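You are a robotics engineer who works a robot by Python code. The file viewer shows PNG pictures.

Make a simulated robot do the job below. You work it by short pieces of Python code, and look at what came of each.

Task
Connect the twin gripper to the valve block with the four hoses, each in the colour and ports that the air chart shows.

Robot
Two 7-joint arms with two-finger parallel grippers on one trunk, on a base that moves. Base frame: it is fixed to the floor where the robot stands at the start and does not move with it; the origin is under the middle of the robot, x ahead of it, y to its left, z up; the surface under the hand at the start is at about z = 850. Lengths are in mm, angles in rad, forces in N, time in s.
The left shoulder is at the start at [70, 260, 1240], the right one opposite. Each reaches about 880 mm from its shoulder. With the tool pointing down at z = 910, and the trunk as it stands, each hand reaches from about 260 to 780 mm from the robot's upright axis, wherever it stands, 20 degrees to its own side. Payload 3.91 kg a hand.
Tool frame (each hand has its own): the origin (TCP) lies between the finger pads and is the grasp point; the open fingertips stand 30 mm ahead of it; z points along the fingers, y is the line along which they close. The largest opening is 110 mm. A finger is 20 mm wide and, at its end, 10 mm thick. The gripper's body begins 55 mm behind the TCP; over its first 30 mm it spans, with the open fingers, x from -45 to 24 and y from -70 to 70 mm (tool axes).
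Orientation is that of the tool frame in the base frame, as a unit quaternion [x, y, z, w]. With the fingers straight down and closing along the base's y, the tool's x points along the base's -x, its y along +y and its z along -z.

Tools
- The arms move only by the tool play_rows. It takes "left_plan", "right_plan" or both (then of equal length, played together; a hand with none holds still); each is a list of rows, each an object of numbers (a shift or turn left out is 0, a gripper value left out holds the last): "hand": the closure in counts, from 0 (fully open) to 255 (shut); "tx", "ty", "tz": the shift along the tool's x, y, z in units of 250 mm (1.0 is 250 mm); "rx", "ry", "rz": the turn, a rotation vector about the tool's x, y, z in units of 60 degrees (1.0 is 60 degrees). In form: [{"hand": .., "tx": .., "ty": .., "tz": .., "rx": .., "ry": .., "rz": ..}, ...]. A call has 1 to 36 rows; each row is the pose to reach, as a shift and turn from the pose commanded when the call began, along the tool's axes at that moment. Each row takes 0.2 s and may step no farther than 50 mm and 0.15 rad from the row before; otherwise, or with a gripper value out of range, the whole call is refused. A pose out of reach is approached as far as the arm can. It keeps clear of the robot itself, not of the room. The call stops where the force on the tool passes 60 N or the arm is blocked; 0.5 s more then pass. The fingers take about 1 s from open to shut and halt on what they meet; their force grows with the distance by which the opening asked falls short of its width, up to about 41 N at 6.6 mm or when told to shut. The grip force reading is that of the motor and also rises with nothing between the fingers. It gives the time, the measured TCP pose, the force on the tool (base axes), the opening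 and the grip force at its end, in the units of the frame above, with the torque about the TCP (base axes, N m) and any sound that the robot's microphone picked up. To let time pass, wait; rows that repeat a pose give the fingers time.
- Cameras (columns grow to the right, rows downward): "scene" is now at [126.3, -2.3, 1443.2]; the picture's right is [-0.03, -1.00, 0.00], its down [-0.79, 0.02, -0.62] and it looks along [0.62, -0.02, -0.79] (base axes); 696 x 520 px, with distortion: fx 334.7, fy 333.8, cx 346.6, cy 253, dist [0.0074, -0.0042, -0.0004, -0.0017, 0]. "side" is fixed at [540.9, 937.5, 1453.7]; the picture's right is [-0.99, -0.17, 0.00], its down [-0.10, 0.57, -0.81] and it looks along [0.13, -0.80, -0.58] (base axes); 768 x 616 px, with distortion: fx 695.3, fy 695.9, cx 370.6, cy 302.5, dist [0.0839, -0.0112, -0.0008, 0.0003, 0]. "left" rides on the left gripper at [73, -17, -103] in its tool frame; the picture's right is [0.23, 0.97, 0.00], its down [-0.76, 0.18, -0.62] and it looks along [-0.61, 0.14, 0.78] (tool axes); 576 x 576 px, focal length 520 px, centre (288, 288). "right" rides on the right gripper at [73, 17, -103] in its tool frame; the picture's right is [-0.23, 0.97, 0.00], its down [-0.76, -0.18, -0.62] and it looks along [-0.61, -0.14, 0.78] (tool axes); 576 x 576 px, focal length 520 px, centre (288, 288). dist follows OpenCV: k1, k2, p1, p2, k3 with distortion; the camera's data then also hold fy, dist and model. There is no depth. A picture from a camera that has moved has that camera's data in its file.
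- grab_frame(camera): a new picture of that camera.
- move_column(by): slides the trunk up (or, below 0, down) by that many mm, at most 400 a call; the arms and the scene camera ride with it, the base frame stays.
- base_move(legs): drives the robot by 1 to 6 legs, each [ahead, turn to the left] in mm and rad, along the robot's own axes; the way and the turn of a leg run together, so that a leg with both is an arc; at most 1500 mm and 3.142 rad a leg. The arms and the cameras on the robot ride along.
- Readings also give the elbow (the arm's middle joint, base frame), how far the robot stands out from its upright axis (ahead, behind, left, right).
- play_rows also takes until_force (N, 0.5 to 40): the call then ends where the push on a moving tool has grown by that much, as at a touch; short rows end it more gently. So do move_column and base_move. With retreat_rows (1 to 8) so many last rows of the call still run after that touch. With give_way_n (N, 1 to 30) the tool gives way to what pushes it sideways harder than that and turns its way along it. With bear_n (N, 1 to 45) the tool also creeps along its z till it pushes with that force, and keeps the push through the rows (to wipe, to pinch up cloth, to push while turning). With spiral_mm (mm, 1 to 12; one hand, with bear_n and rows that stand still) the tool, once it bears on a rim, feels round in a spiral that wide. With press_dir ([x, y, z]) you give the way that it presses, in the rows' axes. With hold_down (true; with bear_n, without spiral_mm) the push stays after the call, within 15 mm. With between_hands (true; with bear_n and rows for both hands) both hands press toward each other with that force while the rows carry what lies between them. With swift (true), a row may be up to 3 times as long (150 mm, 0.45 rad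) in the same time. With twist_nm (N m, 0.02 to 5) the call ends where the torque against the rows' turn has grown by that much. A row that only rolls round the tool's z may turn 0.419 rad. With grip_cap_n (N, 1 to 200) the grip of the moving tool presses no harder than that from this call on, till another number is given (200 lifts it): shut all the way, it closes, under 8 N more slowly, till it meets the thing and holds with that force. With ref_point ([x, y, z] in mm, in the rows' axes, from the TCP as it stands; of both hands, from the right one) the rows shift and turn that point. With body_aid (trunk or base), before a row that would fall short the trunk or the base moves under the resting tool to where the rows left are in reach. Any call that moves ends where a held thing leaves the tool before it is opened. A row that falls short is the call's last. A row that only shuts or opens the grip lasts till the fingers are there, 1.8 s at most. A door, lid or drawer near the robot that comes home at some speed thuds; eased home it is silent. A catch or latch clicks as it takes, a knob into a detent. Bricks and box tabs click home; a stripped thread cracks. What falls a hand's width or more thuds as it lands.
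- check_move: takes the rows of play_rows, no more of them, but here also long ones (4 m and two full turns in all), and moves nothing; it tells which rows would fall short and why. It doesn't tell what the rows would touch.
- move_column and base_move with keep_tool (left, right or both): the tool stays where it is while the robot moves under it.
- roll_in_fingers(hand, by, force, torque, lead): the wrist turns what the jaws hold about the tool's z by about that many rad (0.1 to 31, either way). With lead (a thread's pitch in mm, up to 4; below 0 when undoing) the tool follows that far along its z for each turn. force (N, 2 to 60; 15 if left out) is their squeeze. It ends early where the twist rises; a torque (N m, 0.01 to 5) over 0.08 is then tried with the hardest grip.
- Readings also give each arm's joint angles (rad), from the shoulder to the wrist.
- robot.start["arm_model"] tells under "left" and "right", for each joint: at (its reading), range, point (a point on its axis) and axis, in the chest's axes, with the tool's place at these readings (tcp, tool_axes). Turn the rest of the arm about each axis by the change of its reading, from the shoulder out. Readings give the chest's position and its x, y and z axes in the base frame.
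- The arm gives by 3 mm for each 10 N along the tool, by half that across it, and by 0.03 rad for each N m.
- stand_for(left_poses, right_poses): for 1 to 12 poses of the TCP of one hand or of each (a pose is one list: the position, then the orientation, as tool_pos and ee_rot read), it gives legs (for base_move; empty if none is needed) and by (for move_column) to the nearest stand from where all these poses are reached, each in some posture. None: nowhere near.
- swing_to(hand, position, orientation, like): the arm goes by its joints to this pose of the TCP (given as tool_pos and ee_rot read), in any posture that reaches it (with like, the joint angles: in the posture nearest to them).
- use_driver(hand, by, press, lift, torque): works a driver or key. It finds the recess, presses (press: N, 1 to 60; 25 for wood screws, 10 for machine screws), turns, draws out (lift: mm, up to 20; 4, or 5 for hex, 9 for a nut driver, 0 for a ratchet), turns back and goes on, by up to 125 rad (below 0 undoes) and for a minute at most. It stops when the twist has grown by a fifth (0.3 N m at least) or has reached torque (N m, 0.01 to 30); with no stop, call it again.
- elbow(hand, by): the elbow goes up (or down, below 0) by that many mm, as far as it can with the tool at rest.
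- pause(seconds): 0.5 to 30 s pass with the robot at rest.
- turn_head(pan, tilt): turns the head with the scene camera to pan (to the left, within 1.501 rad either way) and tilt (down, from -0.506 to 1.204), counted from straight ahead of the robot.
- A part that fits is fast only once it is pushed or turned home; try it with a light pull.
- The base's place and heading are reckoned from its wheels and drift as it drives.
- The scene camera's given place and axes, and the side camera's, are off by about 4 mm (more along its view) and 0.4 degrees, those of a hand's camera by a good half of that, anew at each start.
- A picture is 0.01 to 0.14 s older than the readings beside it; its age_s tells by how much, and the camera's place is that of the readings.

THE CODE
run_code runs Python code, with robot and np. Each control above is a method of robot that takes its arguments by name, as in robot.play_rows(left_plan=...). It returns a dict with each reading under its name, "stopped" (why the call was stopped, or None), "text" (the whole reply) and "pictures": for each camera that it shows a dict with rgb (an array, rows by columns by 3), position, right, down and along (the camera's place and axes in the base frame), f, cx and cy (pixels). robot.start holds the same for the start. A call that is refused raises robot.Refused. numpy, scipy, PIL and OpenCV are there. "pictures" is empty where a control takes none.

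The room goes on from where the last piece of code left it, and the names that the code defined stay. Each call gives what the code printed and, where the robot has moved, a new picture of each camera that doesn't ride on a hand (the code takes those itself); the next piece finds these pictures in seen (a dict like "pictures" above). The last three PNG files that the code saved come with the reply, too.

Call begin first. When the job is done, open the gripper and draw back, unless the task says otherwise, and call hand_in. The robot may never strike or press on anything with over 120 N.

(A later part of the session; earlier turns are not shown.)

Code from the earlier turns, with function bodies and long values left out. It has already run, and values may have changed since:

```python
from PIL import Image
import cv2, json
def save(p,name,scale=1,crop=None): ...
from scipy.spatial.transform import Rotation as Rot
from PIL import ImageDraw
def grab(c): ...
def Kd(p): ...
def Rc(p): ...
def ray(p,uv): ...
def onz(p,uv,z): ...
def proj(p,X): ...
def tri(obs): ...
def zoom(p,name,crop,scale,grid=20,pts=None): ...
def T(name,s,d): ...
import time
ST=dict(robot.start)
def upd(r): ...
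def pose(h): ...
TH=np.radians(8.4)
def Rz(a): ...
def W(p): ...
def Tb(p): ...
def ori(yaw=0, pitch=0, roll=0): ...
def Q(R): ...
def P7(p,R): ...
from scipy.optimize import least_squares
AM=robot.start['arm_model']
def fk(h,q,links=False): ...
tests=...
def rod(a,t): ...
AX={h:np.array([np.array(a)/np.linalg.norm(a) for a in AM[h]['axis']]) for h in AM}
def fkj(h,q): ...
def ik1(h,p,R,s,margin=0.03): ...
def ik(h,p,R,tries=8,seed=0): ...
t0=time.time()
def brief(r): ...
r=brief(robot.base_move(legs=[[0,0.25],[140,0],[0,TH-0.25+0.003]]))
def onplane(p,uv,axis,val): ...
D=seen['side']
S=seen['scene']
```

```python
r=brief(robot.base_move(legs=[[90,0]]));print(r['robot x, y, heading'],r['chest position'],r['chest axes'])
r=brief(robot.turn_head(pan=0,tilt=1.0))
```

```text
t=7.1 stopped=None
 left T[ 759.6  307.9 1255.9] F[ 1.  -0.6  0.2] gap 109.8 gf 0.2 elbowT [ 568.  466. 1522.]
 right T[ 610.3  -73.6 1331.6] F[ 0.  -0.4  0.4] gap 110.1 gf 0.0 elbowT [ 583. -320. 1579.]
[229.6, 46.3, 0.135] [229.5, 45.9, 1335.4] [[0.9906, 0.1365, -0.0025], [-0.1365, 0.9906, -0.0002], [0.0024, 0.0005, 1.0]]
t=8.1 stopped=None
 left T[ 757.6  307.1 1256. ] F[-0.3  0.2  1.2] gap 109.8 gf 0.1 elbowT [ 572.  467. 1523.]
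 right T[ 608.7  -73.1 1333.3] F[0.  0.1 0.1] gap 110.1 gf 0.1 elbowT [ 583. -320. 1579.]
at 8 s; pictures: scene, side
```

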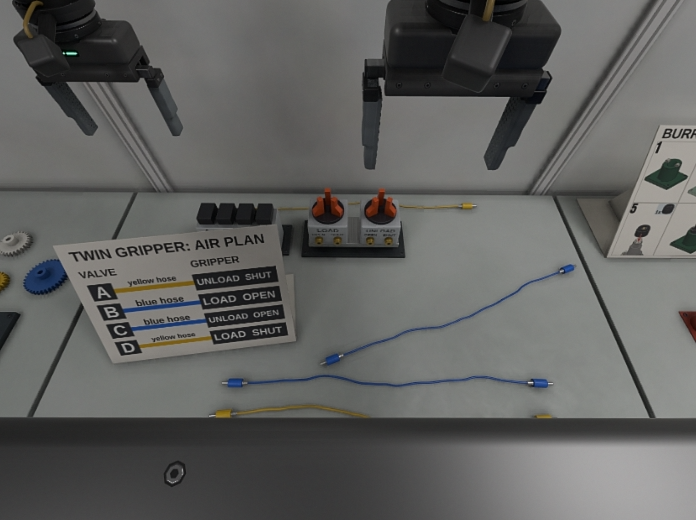

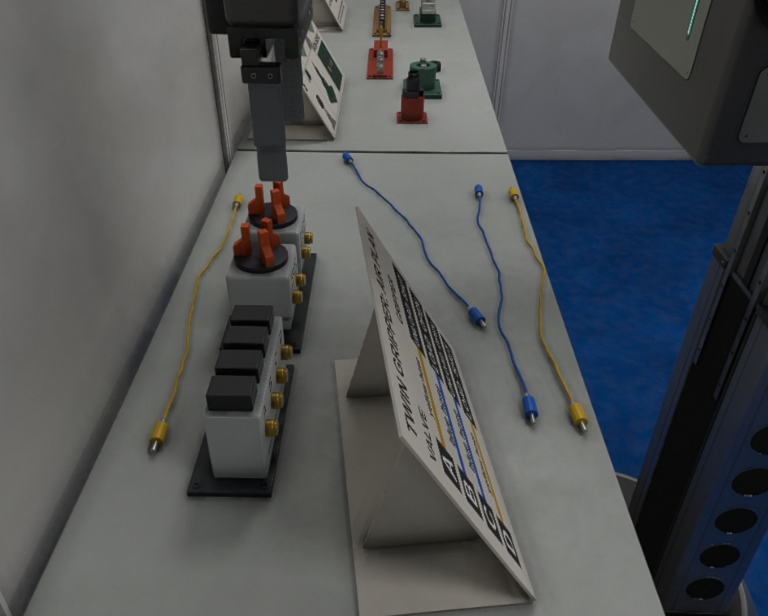

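```python
def relrow(p0,R0,p,R,hand=None):
    t=R0.T@(p-p0)/250.;w=Rot.from_matrix(R0.T@R).as_rotvec()/np.radians(60)
    d=dict(tx=float(t[0]),ty=float(t[1]),tz=float(t[2]),rx=float(w[0]),ry=float(w[1]),rz=float(w[2]))
    if hand is not None:d['hand']=float(hand)
    return d
def slerp(Ra,Rb,s): return Ra@Rot.from_rotvec(s*Rot.from_matrix(Ra.T@Rb).as_rotvec()).as_matrix()
def ang(Ra,Rb): return np.linalg.norm(Rot.from_matrix(Ra.T@Rb).as_rotvec())
def mkpath(wps,step,astep):
    # wps: dict hand-> list of (ptable,R); same length for both
    hs=list(wps);cur={h:pose(h) for h in hs};out={h:[] for h in hs}
    for i in range(len(wps[hs[0]])):
        tg={}
        for h in hs:
            p,R=wps[h][i];tg[h]=(cur[h][0] if p is None else W(p),cur[h][1] if R is None else R)
        n=max(1,*[int(np.ceil(max(np.linalg.norm(tg[h][0]-cur[h][0])/step,ang(cur[h][1],tg[h][1])/astep))) for h in hs])
        for k in range(1,n+1):
            for h in hs: out[h].append((cur[h][0]+(tg[h][0]-cur[h][0])*k/n,slerp(cur[h][1],tg[h][1],k/n)))
        cur=tg
    return out
def chk(wps,step=40,astep=0.13):
    P=mkpath(wps,step,astep);n=len(next(iter(P.values())))
    idx=np.unique(np.linspace(0,n-1,min(n,36)).round().astype(int))
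    kw={h+'_plan':[relrow(*pose(h),*P[h][i]) for i in idx] for h in P}
    r=robot.check_move(**kw);print('CHECK',n,r['text']);return r
def run(wps,step=30,astep=0.11,quiet=False,**kw):
    P=mkpath(wps,step,astep);n=len(next(iter(P.values())));i=0
    while i<n:
        j=min(n,i+34)
        for h in P:
            while ang(pose(h)[1],P[h][j-1][1])>2.6 and j>i+1: j-=1
        a={h+'_plan':[relrow(*pose(h),*x) for x in P[h][i:j]] for h in P}
        r=upd(robot.play_rows(**a,**kw))
        err=max(np.linalg.norm(pose(h)[0]-P[h][j-1][0]) for h in P)
        if r['stopped'] or err>12:
            print('!!',r['stopped'],'err',round(err,1),[l for l in r['text'].split('\n') if ':' not in l[:28]]);brief(r);r['bad']=True;return r
        i=j
    if not quiet: brief(r)
    r['bad']=False
    return r
def go(h,p=None,R=None,**kw): return run({h:[(p,R)]},**kw)
def ypr(h):
    M=np.array([[1,0,0],[0,-1,0],[0,0,-1.]])
    R=Rz(-TH)@pose(h)[1];return R
VIEWS=[]
def view(h,name=None,scale=1.5):
    p=grab(h);p['tcp']=pose(h);p['hand']=h;VIEWS.append(p)
    if name: save(p,name,scale)
    return p
chk({'right':[([690,-10,1030],ori(180))]})
r=go('right',[690,-10,1030],ori(180));print(r['text'])
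p=view('right','r.png',2)
```

```text
CHECK 9 every row is in reach
t=11.0 stopped=None
 left T[ 755.9  308.9 1256.1] F[-0.8  0.6  0.2] gap 109.8 gf 0.1 elbowT [ 571.  464. 1523.]
 right T[ 689.2  -10.8 1029.2] F[0.5 0.4 0.3] gap 110.1 gf 0.0 elbowT [ 674. -228. 1397.]
clock: 11.0
left_tool_pos: [702.7, 416.0, 1256.1]
left_ee_rot: [-0.069, 0.998, 0.0, 0.0]
left_force: [-0.9, 0.5, 0.2]
left_ft_torque: [-0.01, 0.01, -0.01]
left_finger_gap: 109.8
left_gripper_force: 0.1
left_joint angles: [2.218, 0.62, -2.002, 1.724, -1.466, 0.504, 2.588]
left_elbow: [496.7, 542.4, 1523.3]
right_tool_pos: [683.4, 90.0, 1029.2]
right_ee_rot: [-0.072, 0.997, 0.002, 0.0]
right_force: [0.4, 0.5, 0.3]
right_ft_torque: [0.02, 0.0, 0.02]
right_finger_gap: 110.1
right_gripper_force: 0.0
right_joint angles: [1.775, -0.002, -2.023, 1.761, -1.086, 0.117, -2.976]
right_elbow: [700.1, -126.9, 1397.0]
right joints allow a turn about the tool's z of: [5.934, 0.0]
trunk travel left (down, up): [-847.0, 93.0]
robot x, y, heading: [223.9, 42.9, 0.138]
stands out: [575.0, 284.0, 536.0, 327.0]
chest position: [226.5, 44.8, 1335.8]
chest axes: [[0.9906, 0.1367, 0.0003], [-0.1367, 0.9906, 0.0], [-0.0003, -0.0001, 1.0]]
head pan, tilt: [-0.002, 0.998]
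at 11 s; pictures: scene, side, r.png
```

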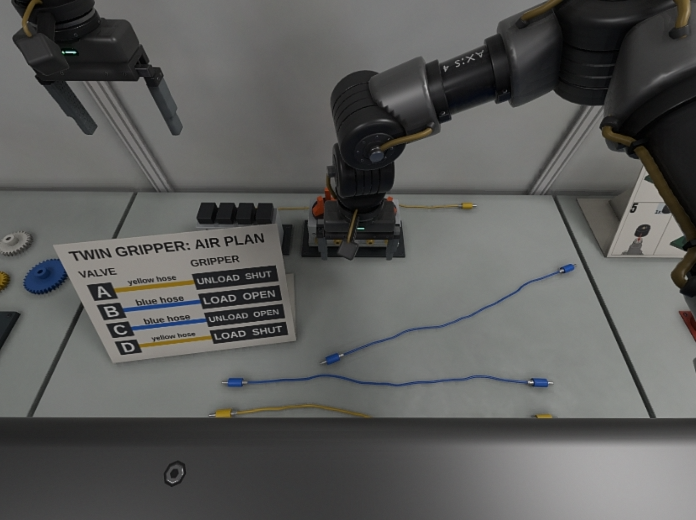

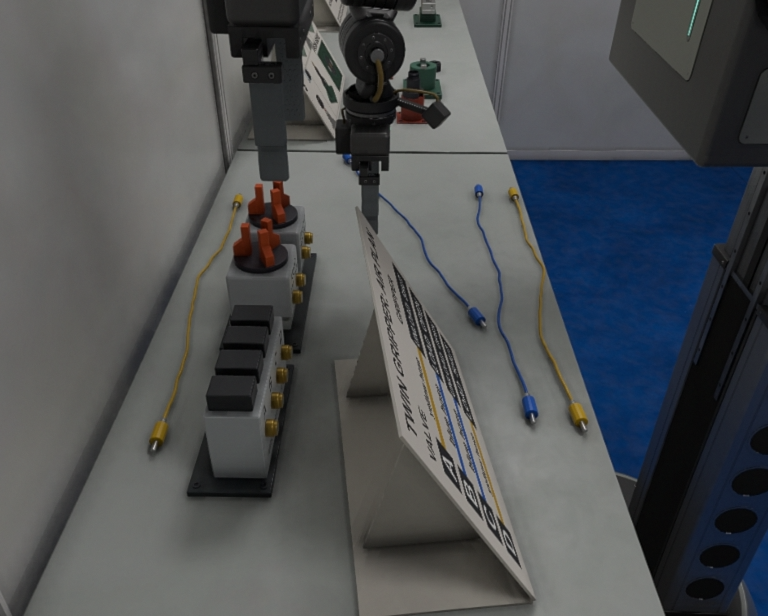

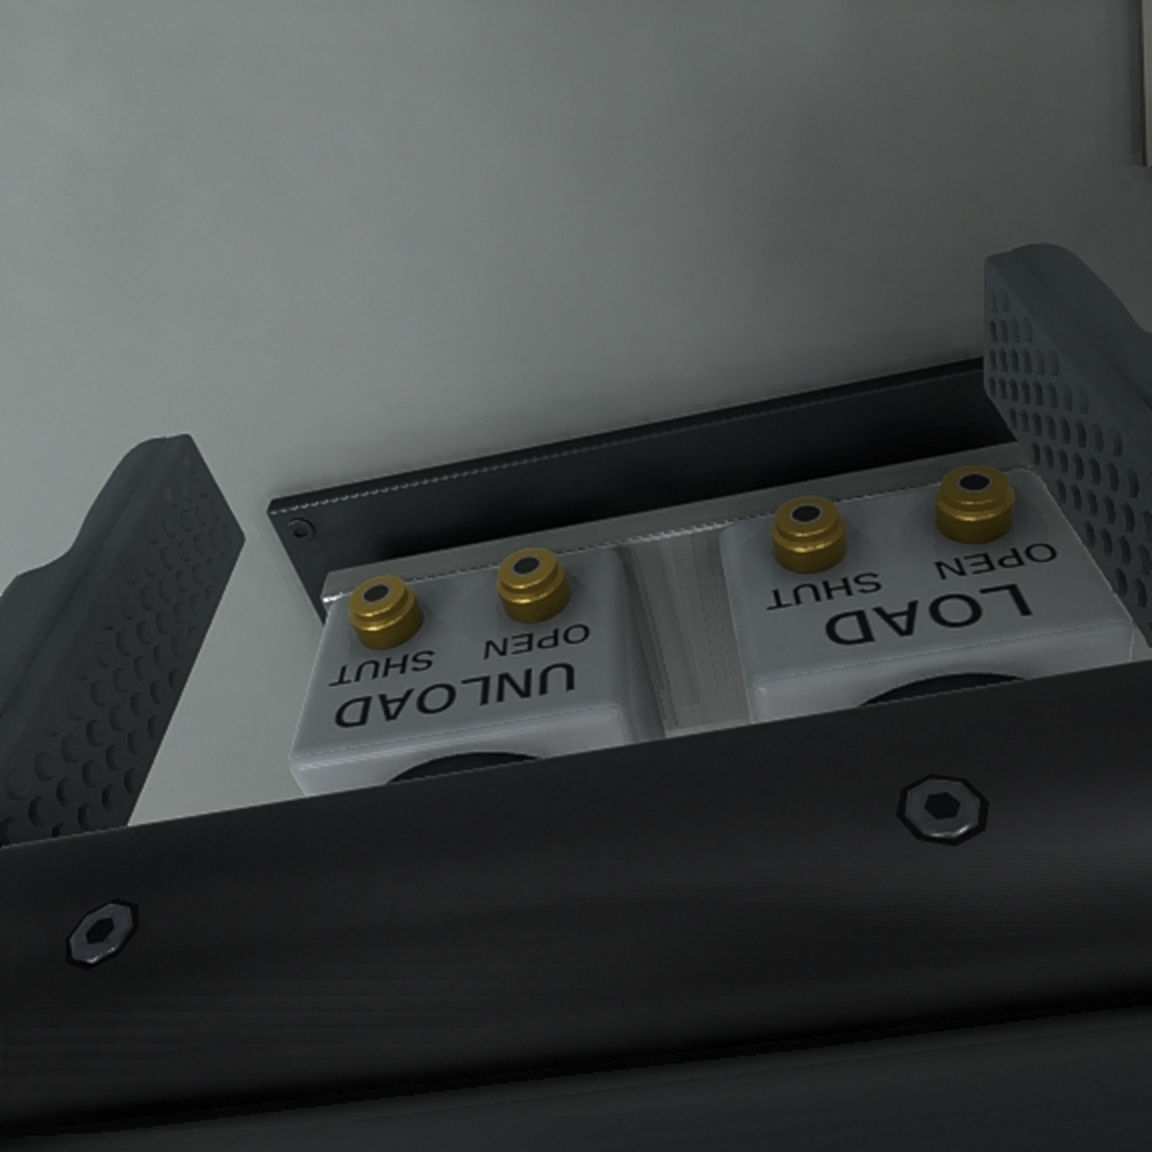

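```python
from scipy import ndimage as ndi
def darkdisc(p,uv,rad=16):
    im=np.asarray(p['rgb']).astype(float);u,v=int(round(uv[0])),int(round(uv[1]))
    if u<rad or v<rad or u>=im.shape[1]-rad or v>=im.shape[0]-rad: return None
    pa=im[v-rad:v+rad+1,u-rad:u+rad+1]
    ye=ndi.gaussian_filter(pa[...,0]-pa[...,2],0.5)
    if ye.max()<35: return None
    th=0.45*np.percentile(ye[ye>20],70)
    br=ye>th;hole=ndi.binary_fill_holes(br)&~br
    lab,n=ndi.label(hole);best=None
    for i in range(1,n+1):
        m=lab==i
        if m.sum()<8 or pa[...,0][m].mean()>70: continue
        if best is None or m.sum()>best.sum(): best=m
    if best is None: return None
    m2=ndi.binary_dilation(best,iterations=2);ring=ndi.binary_dilation(best,iterations=3)&~ndi.binary_dilation(best,iterations=1)
    ch=pa[...,0];hi=np.median(ch[ring]);lo=np.percentile(ch[best],20)
    w=np.clip((hi-ch)/(hi-lo)*1.4-0.2,0,1)*m2
    yy,xx=np.mgrid[:w.shape[0],:w.shape[1]]
    return np.array([u-rad+(w*xx).sum()/w.sum(),v-rad+(w*yy).sum()/w.sum()])
PORT=dict(LO=[781,72,912.],LS=[781,30,912.],UO=[781,-43,912.],US=[781,-85,912.],V4=[781,190,912.],V3=[781,232,912.],V2=[781,274,912.],V1=[781,316,912.])
def detect(p,rad=18):
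    p['obs']={}
    for n,X in PORT.items():
        if (W(X)-p['position'])@p['along']<50: continue
        uv=proj(p,W(X))[0];d=darkdisc(p,uv,rad)
        if d is not None: p['obs'][n]=d
    print({n:(d.round(1).tolist(),(d-proj(p,W(PORT[n]))[0]).round(1).tolist()) for n,d in p['obs'].items()})
print([proj(p,W(X))[0].round(0) for X in PORT.values()])
detect(p,24)
for pos,R in[([660,-10,1000],ori(175,18)),([690,-40,1000],ori(140,10)),([650,-60,1060],ori(160,0,-15)),([680,0,1040],ori(150,5,15))]:
    r=go('right',pos,R)
    if r['bad']:break
    robot.pause(seconds=0.5);p=view('right');detect(p,24)
Image.fromarray(np.vstack([np.hstack([VIEWS[-4]['rgb'],VIEWS[-3]['rgb']]),np.hstack([VIEWS[-2]['rgb'],VIEWS[-1]['rgb']])]).astype(np.uint8)).save('m.png')
```

```text
[array([486., 241.]), array([403., 257.]), array([266., 283.]), array([192., 297.]), array([742., 192.]), array([841., 173.]), array([945., 153.]), array([1054.,  132.])]
{'LO': ([486.8, 240.7], [0.6, -0.0]), 'LS': ([402.6, 256.3], [-0.2, -0.3]), 'UO': ([262.7, 282.2], [-3.4, -0.5]), 'US': ([187.6, 296.1], [-4.2, -0.7])}
t=12.1 stopped=None
 left T[ 756.3  309.3 1255.8] F[-0.1  0.  -0.2] gap 109.8 gf 0.1 elbowT [ 571.  464. 1523.]
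 right T[ 660.3   -9.5 1001.2] F[ 0.4  0.1 -0.1] gap 110.1 gf 0.0 elbowT [ 665. -174. 1388.]
{'LS': ([416.8, 237.5], [-0.9, 0.6]), 'UO': ([277.7, 270.9], [-4.3, 1.3]), 'US': ([205.2, 288.2], [-5.2, 1.4])}
t=14.3 stopped=None
 left T[ 757.3  307.  1256.4] F[-0.5  0.4 -0.6] gap 109.8 gf 0.1 elbowT [ 571.  464. 1523.]
 right T[690.  -40.4 999.1] F[0.9 0.1 0.2] gap 110.1 gf 0.0 elbowT [ 675. -214. 1374.]
{'UO': ([437.7, 211.8], [-5.9, 2.1]), 'US': ([370.7, 266.4], [-6.2, 2.1])}
t=16.4 stopped=None
 left T[ 756.9  307.  1256.2] F[-0.2 -0.4 -0.3] gap 109.8 gf 0.1 elbowT [ 573.  466. 1522.]
 right T[ 651.7  -58.6 1060.6] F[-0.8 -0.4 -0.1] gap 110.1 gf 0.0 elbowT [ 662. -337. 1404.]
{'LS': ([463.3, 185.4], [-2.0, 1.3]), 'UO': ([359.3, 258.5], [-4.4, 2.4]), 'US': ([303.3, 297.9], [-5.1, 2.6])}
t=18.5 stopped=None
 left T[ 757.   309.  1256.9] F[-0.1 -0.5 -0.2] gap 109.8 gf 0.1 elbowT [ 573.  466. 1522.]
 right T[ 678.7    0.2 1039.6] F[ 0.2 -0.1  0. ] gap 110.1 gf 0.1 elbowT [ 653. -137. 1412.]
{'UO': ([408.7, 258.6], [-2.4, 2.8]), 'US': ([347.8, 285.6], [-2.9, 2.5])}
at 19 s; pictures: scene, side, m.png
```

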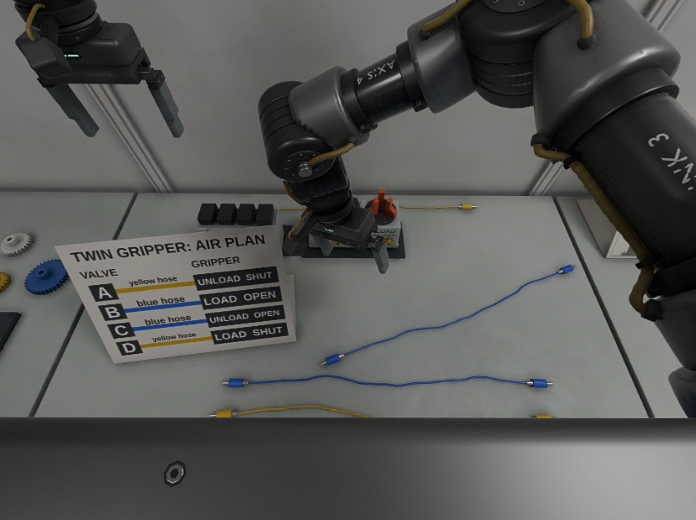

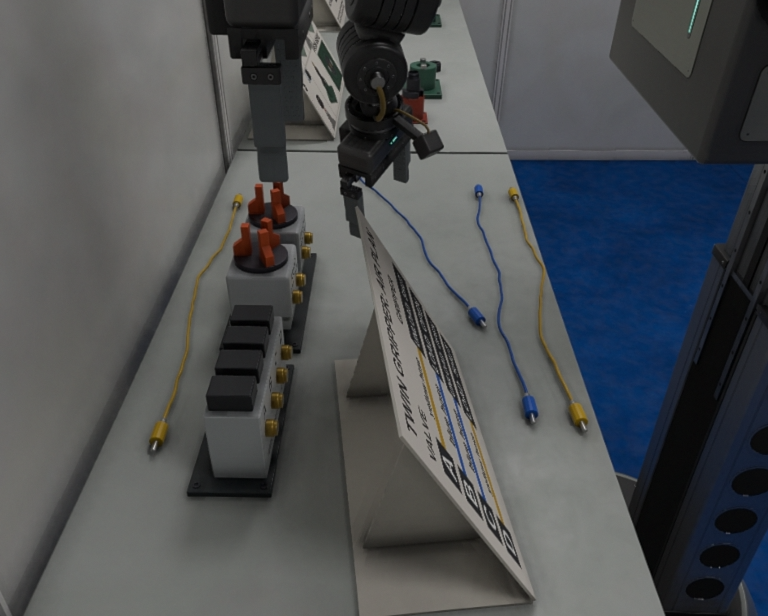

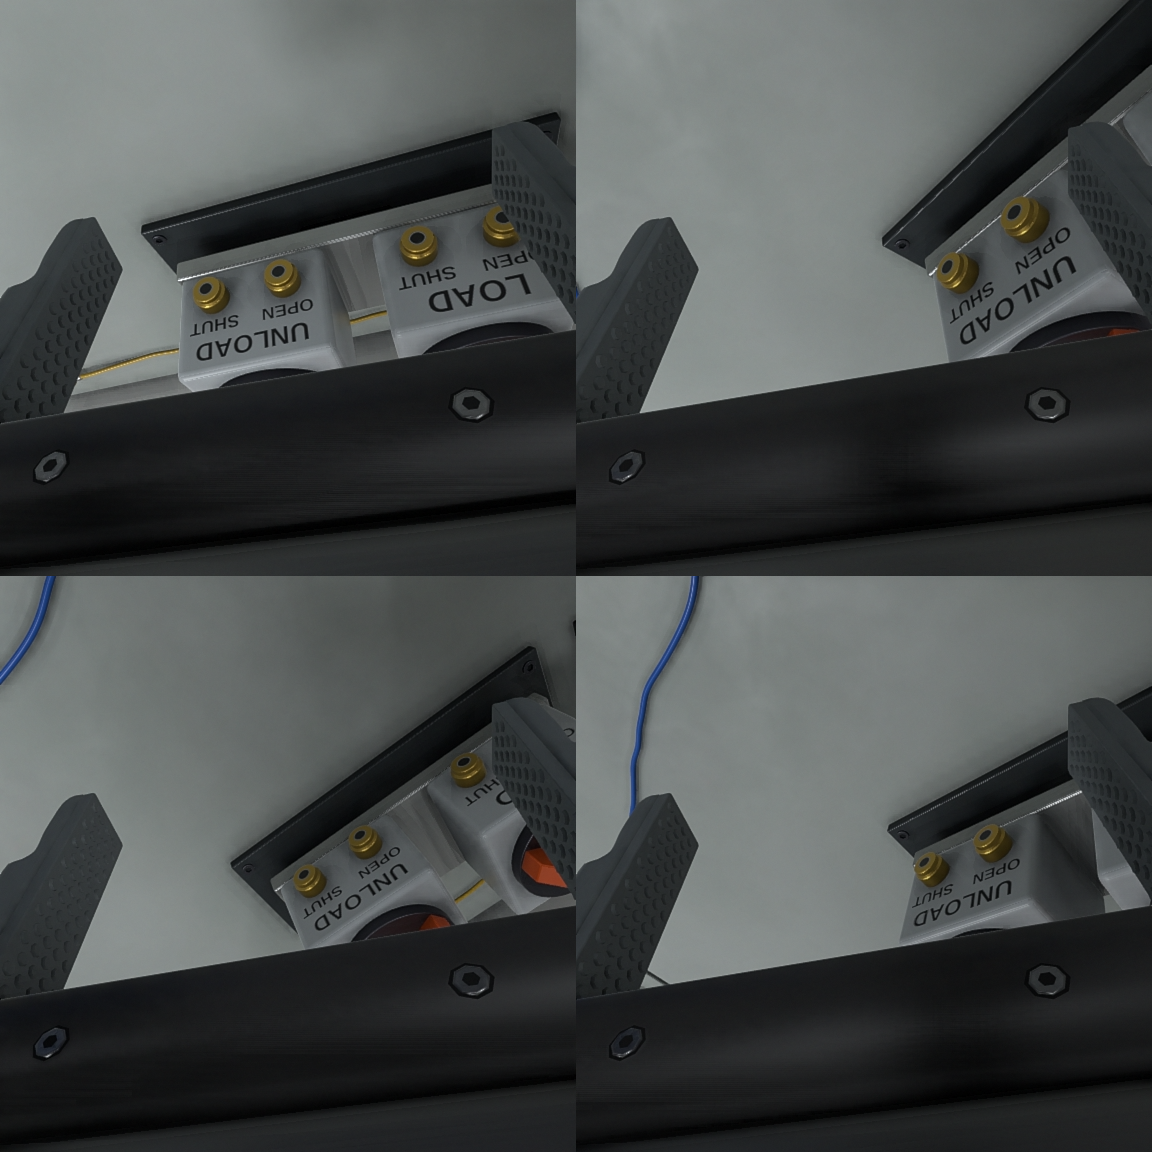

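```python
wp={'right':[([640,-120,1100],ori(150)),([640,-120,1100],ori(50)),([640,-120,1100],ori(-50)),([640,-120,1100],ori(-140)),([690,-30,1020],ori(-150,5))]}
chk(wp)
r=run(wp,astep=0.13)
upd(robot.pause(seconds=0.5));p=view('right','r.png',2);detect(p,24);print(ST['right_joint angles'])
```

```text
CHECK 49 right hand would fall short: row 22, 23, 24, 25, 26, 27, 28, 29, 30, 31, 32, 33, 34, 35, 36 (row 22: joint 3, 7 at its end (1 is at the shoulder); short by 1.0 mm and 2.217 rad; another posture of the arm reaches the last pose; with body_aid the robot looks for a place from which the rows are in reach)
t=30.6 stopped=None
 left T[ 757.   308.3 1256.2] F[0.1 0.5 0. ] gap 109.8 gf 0.0 elbowT [ 574.  466. 1523.]
 right T[ 691.1  -28.1 1019.1] F[ 1.1  0.4 -0.2] gap 110.1 gf 0.0 elbowT [ 677. -253. 1376.]
{'LO': ([410.0, 296.0], [-1.8, -1.1]), 'LS': ([338.2, 279.7], [-2.4, -1.5]), 'UO': ([199.0, 247.8], [-6.6, -3.2]), 'US': ([111.9, 227.9], [-8.7, -4.2])}
[1.712, 0.08, -1.967, 1.852, -1.141, -0.052, 2.782]
at 31 s; pictures: scene, side, r.png
```

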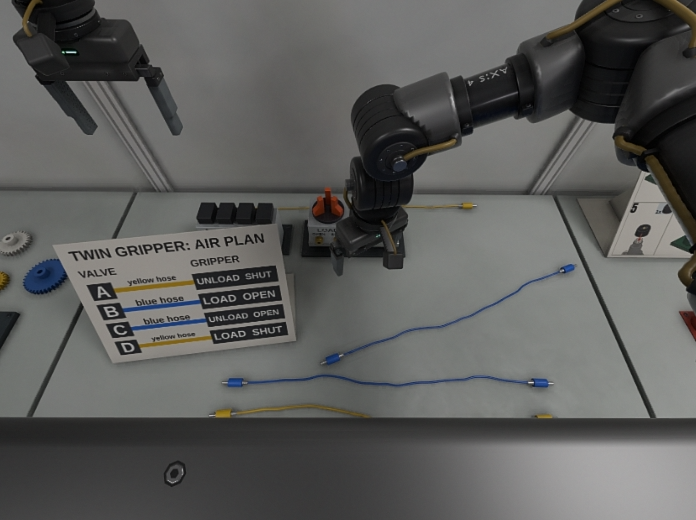

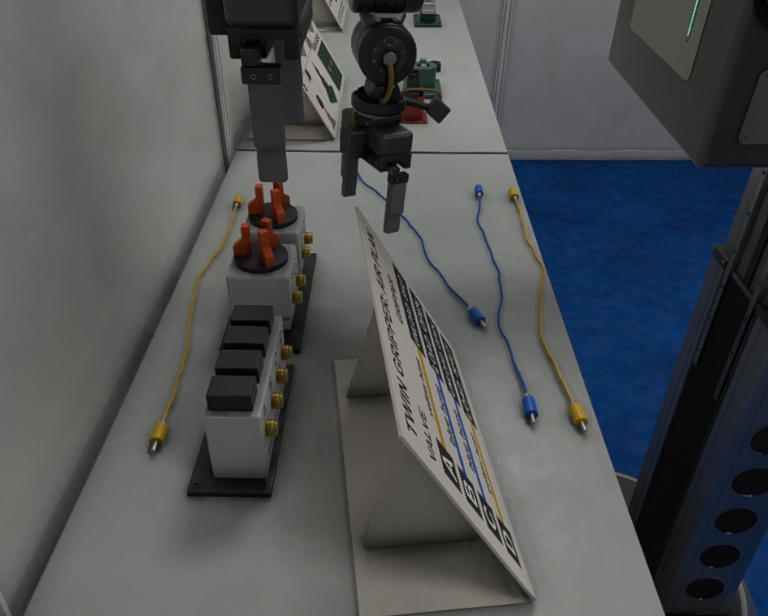

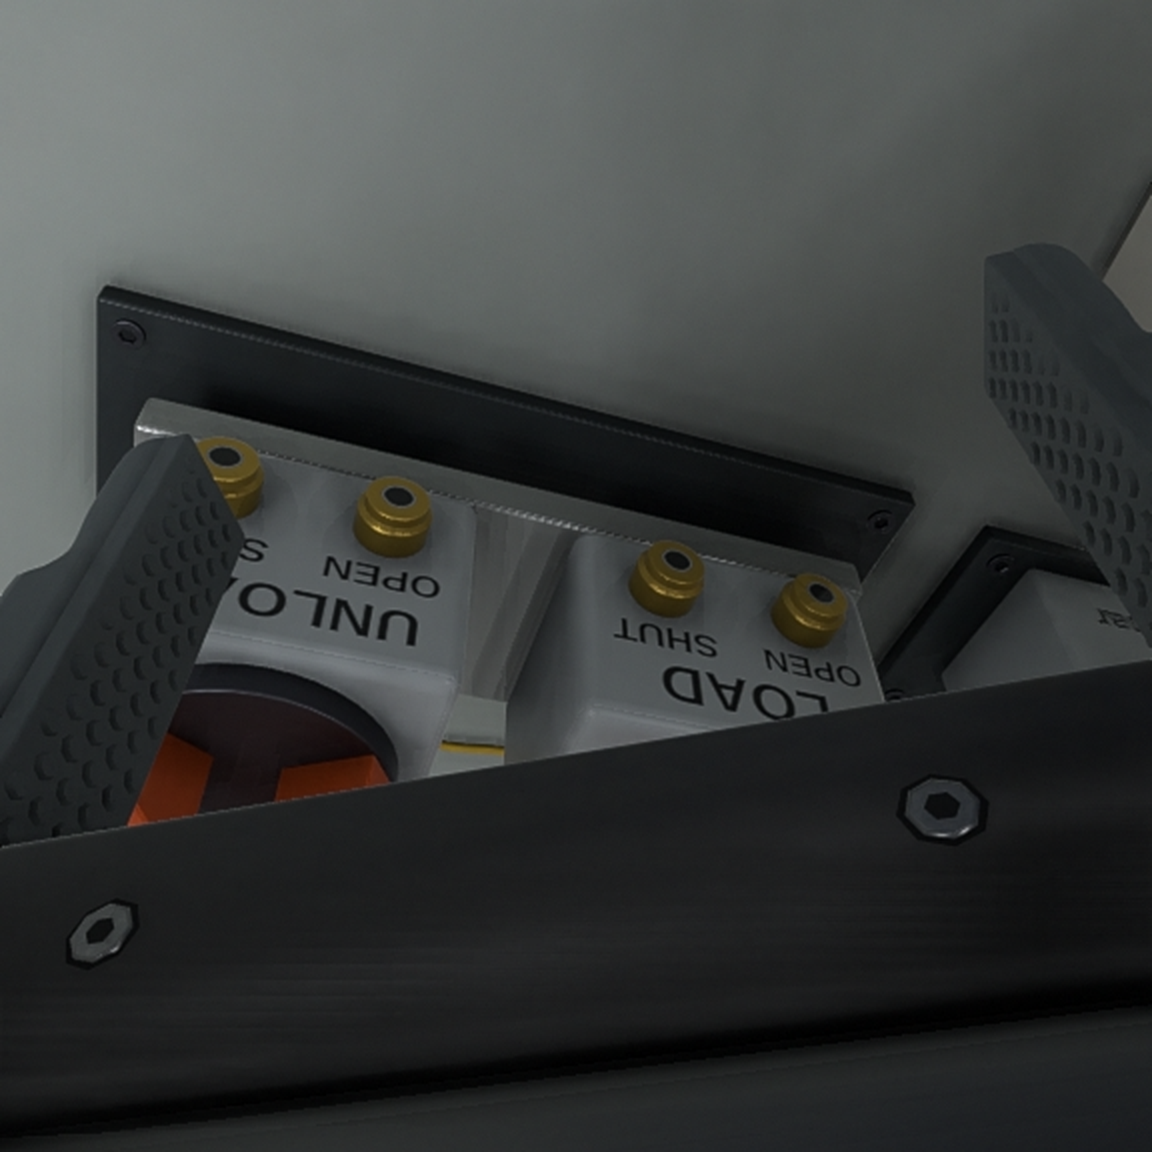

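```python
for pos,R in[([705,25,1030],ori(-122,22)),([720,45,1060],ori(-110,15))]:
    r=go('right',pos,R)
    if r['bad']:break
    upd(robot.pause(seconds=0.5));p=view('right');detect(p,14)
save(VIEWS[-2],'a.png',2);save(VIEWS[-1],'b.png',2)
```

```text
t=32.9 stopped=None
 left T[ 756.7  308.1 1256.4] F[ 0.4 -0.4  0.4] gap 109.8 gf 0.1 elbowT [ 571.  467. 1521.]
 right T[ 703.1   22.1 1029.6] F[-0.2  0.3  0.5] gap 110.1 gf 0.2 elbowT [ 676. -278. 1369.]
{'LO': ([221.9, 165.5], [-4.1, -0.8]), 'LS': ([149.4, 121.7], [-4.9, -1.6])}
t=34.6 stopped=None
 left T[ 756.8  307.8 1256.4] F[ 0.1  0.1 -0.5] gap 109.8 gf 0.0 elbowT [ 571.  467. 1521.]
 right T[ 720.7   46.9 1059.8] F[-0.6  0.9 -0.2] gap 110.1 gf 0.0 elbowT [ 674. -241. 1400.]
{'LS': ([123.4, 33.2], [-4.6, -1.8])}
at 35 s; pictures: scene, side, a.png, b.png
```

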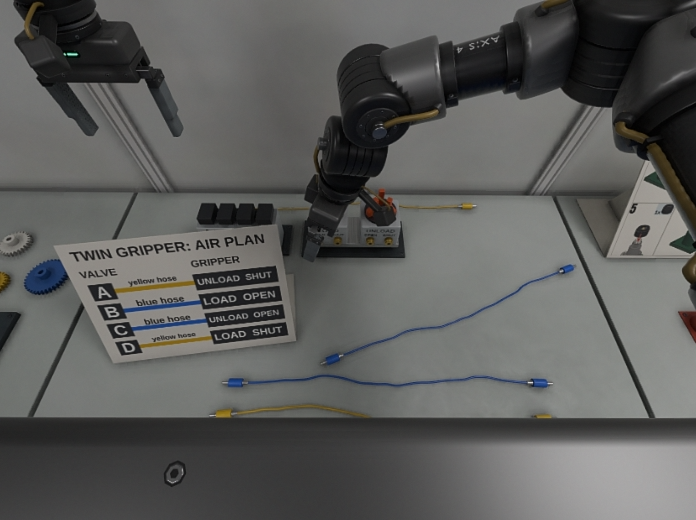

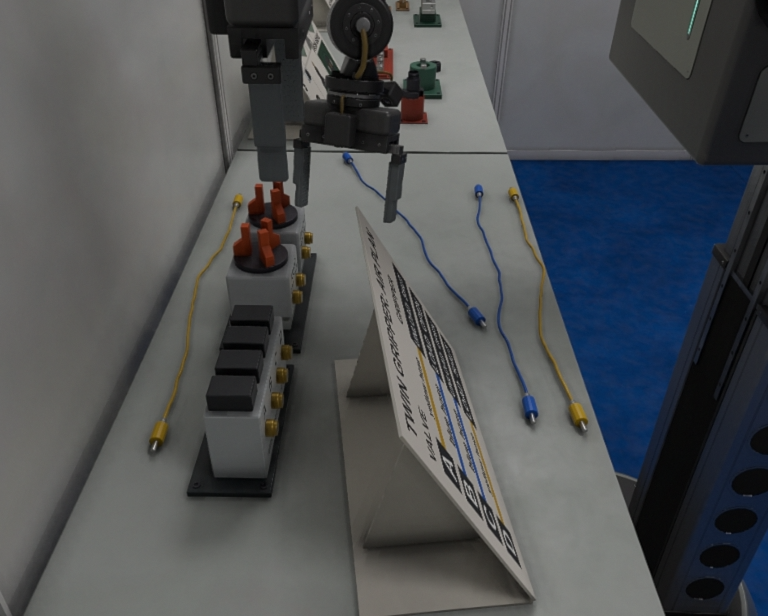

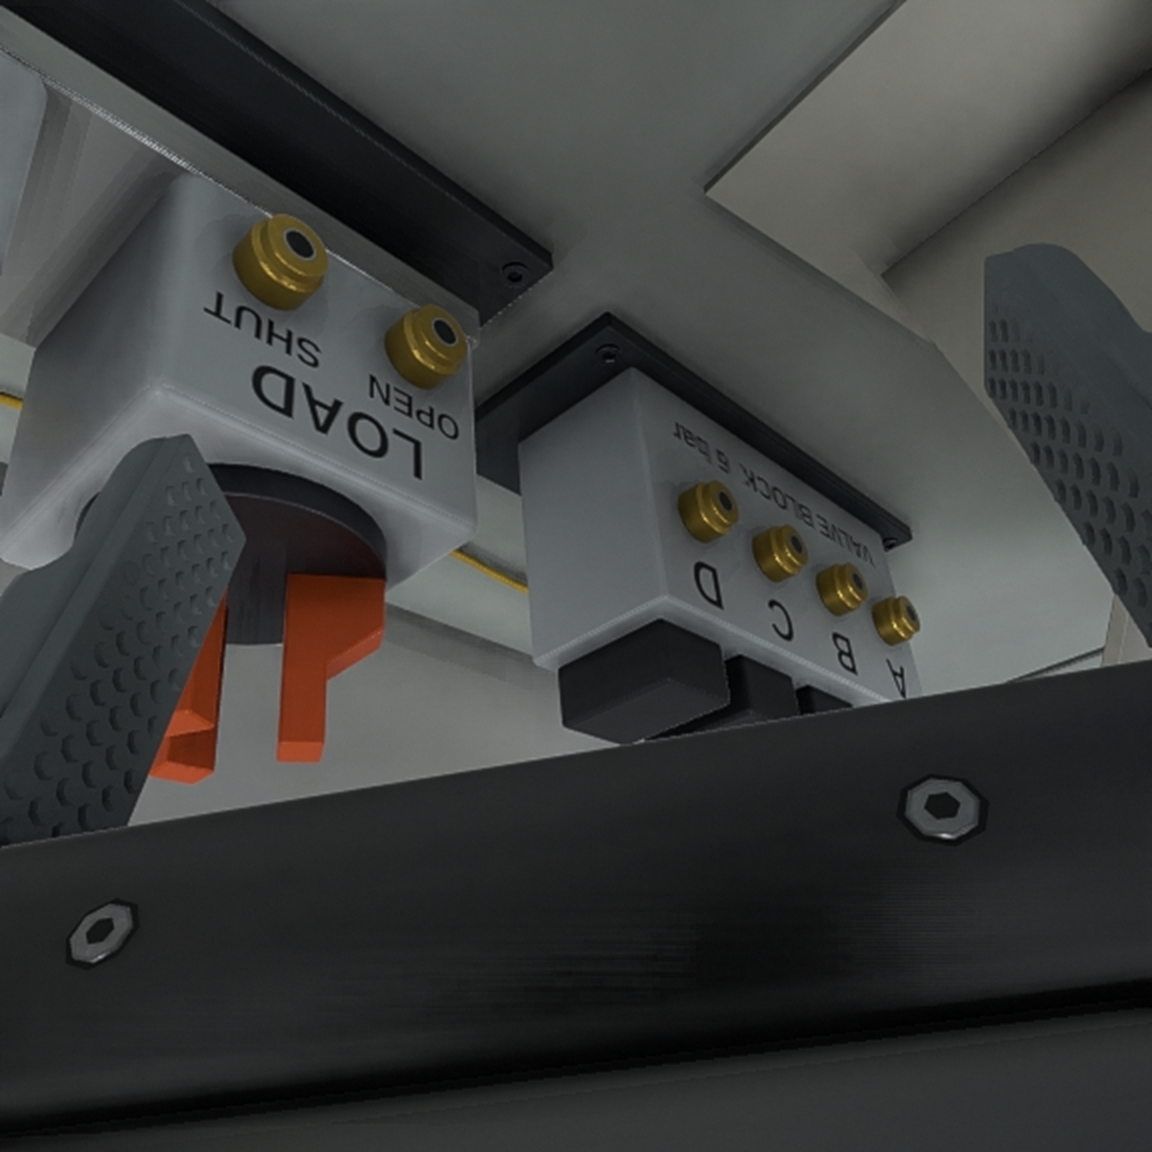

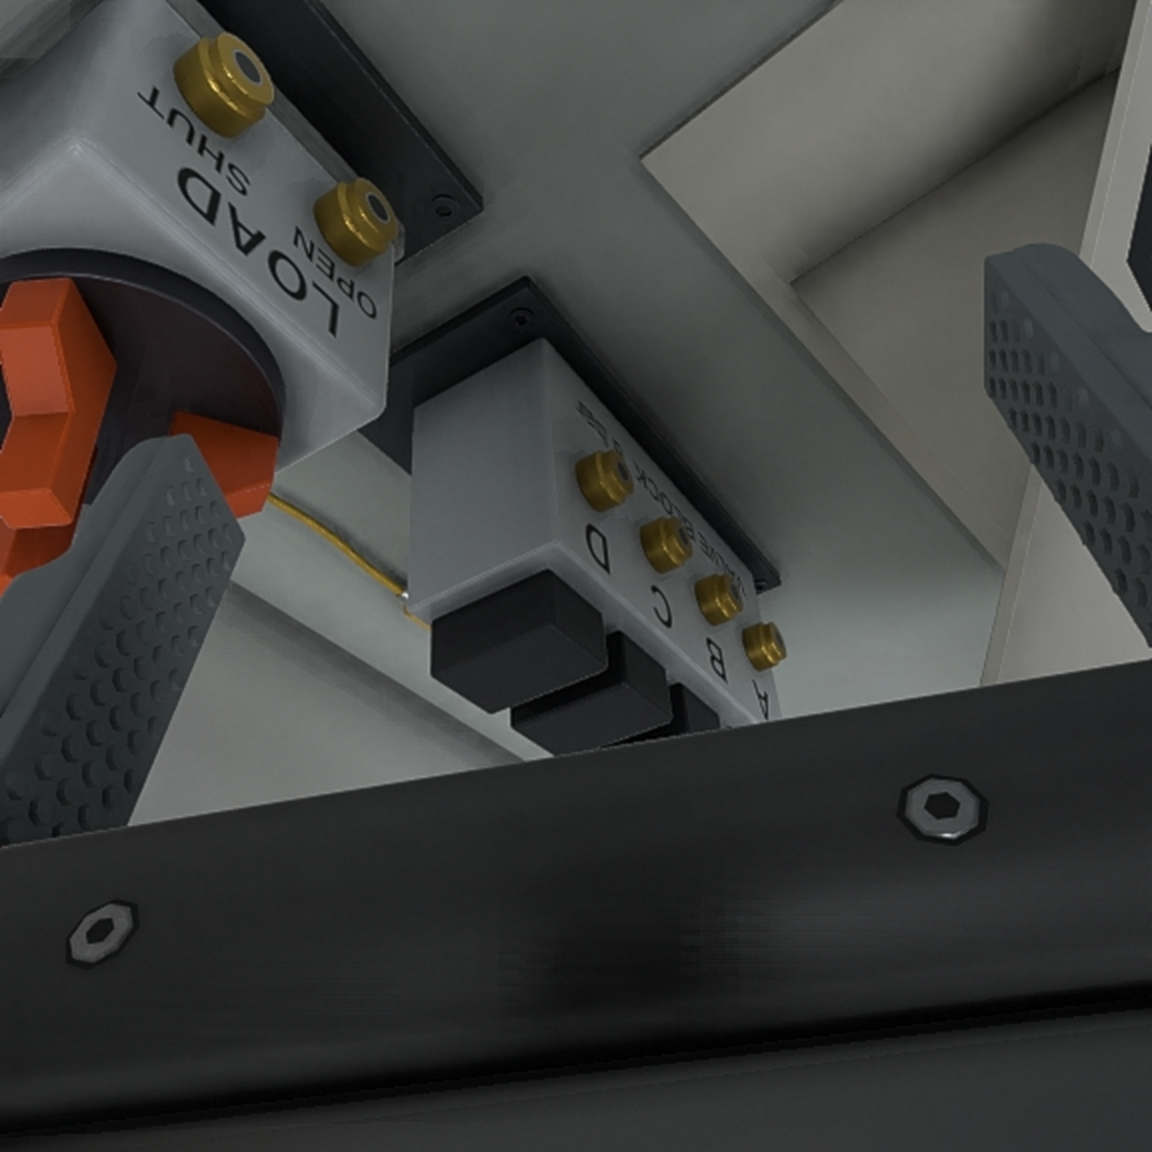

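```python
r=go('right',[670,25,1000],ori(-130,25))
upd(robot.pause(seconds=0.5));p=view('right');detect(p,14)
def disc2(p,uv,rad=5):
    im=np.asarray(p['rgb']).astype(float);ch=im[...,0]-0.3*im[...,2];sm=ndi.gaussian_filter(ch,1.0)
    u,v=int(round(uv[0])),int(round(uv[1]))
    if min(u,v)<14 or max(u,v)>561: return None
    pa=sm[v-rad:v+rad+1,u-rad:u+rad+1];j,i=np.unravel_index(pa.argmin(),pa.shape);u,v=u-rad+i,v-rad+j
    R=12;pa=cv2.resize(ch[v-R:v+R+1,u-R:u+R+1],None,fx=4,fy=4,interpolation=cv2.INTER_CUBIC)
    lo=sm[v,u];c=R*4+2
    lab,n=ndi.label(pa<lo+9);m=lab==lab[c,c]
    if lab[c,c]==0 or m.sum()>16*250: return None
    yy,xx=np.nonzero(m)
    return np.array([u-R+(xx.mean()+.5)/4-.5,v-R+(yy.mean()+.5)/4-.5])
def tiles(items,name,half=16,sc=8,cols=4):
    ims=[]
    for p,uv in items:
        u,v=int(round(uv[0])),int(round(uv[1]))
        im=Image.fromarray(np.asarray(p['rgb']).astype(np.uint8)).crop((u-half,v-half,u+half,v+half)).resize((2*half*sc,)*2,Image.BICUBIC)
        im=Image.fromarray(np.clip(np.asarray(im)*1.5,0,255).astype(np.uint8))
        dr=ImageDraw.Draw(im);X=(uv[0]-u+half+.5)*sc;Y=(uv[1]-v+half+.5)*sc
        dr.line([X-6,Y,X+6,Y],fill=(255,0,255));dr.line([X,Y-6,X,Y+6],fill=(255,0,255));dr.text((2,2),'%.1f %.1f'%tuple(uv),fill=(255,255,255));ims.append(im)
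    w=2*half*sc;out=Image.new('RGB',(w*cols,w*((len(ims)+cols-1)//cols)))
    for k,im in enumerate(ims): out.paste(im,(k%cols*w,k//cols*w))
    out.save(name)
it=[]
for p,seeds in[(VIEWS[-3],[(362,249),(397,272),(428,290),(455,306)]),(VIEWS[-2],[(310.5,235),(342,268),(367,296),(390,321)]),(VIEWS[-1],None)]:
    for k,n in enumerate(['V4','V3','V2','V1']):
        s=seeds[k] if seeds else proj(p,W(PORT[n]))[0]
        d=disc2(p,s,2 if seeds else 4)
        if d is not None: p['obs'][n]=d
        it.append((p,d if d is not None else s));print(n,d,proj(p,W(PORT[n]))[0])
tiles(it,'a.png');save(VIEWS[-1],'b.png',2)
```

```text
t=37.1 stopped=None
 left T[ 756.3  307.9 1254.5] F[-0.1  0.  -0.2] gap 109.8 gf 0.1 elbowT [ 569.  463. 1522.]
 right T[670.   23.7 999.6] F[-0.4  0.2 -0.2] gap 110.1 gf 0.1 elbowT [ 675. -265. 1338.]
{'LO': ([210.9, 233.4], [-5.8, 0.9]), 'V4': ([368.6, 284.7], [-3.5, 1.6])}
V4 [362.207 250.25 ] [365.682 250.061]
V3 [397.829 271.641] [401.288 271.413]
V2 [428.322 290.092] [431.958 289.805]
V1 [455.147 306.223] [458.652 305.813]
V4 [310.984 235.192] [314.135 233.994]
V3 [341.181 267.584] [344.377 266.317]
V2 [367.672 294.042] [370.179 293.893]
V1 [389.204 319.312] [392.451 317.697]
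V4 [368.65  284.749] [372.16  283.081]
V3 [410.015 298.106] [413.269 296.468]
V2 [446.095 309.935] [449.179 308.162]
V1 [477.893 320.166] [480.818 318.465]
at 38 s; pictures: scene, side, a.png, b.png
```

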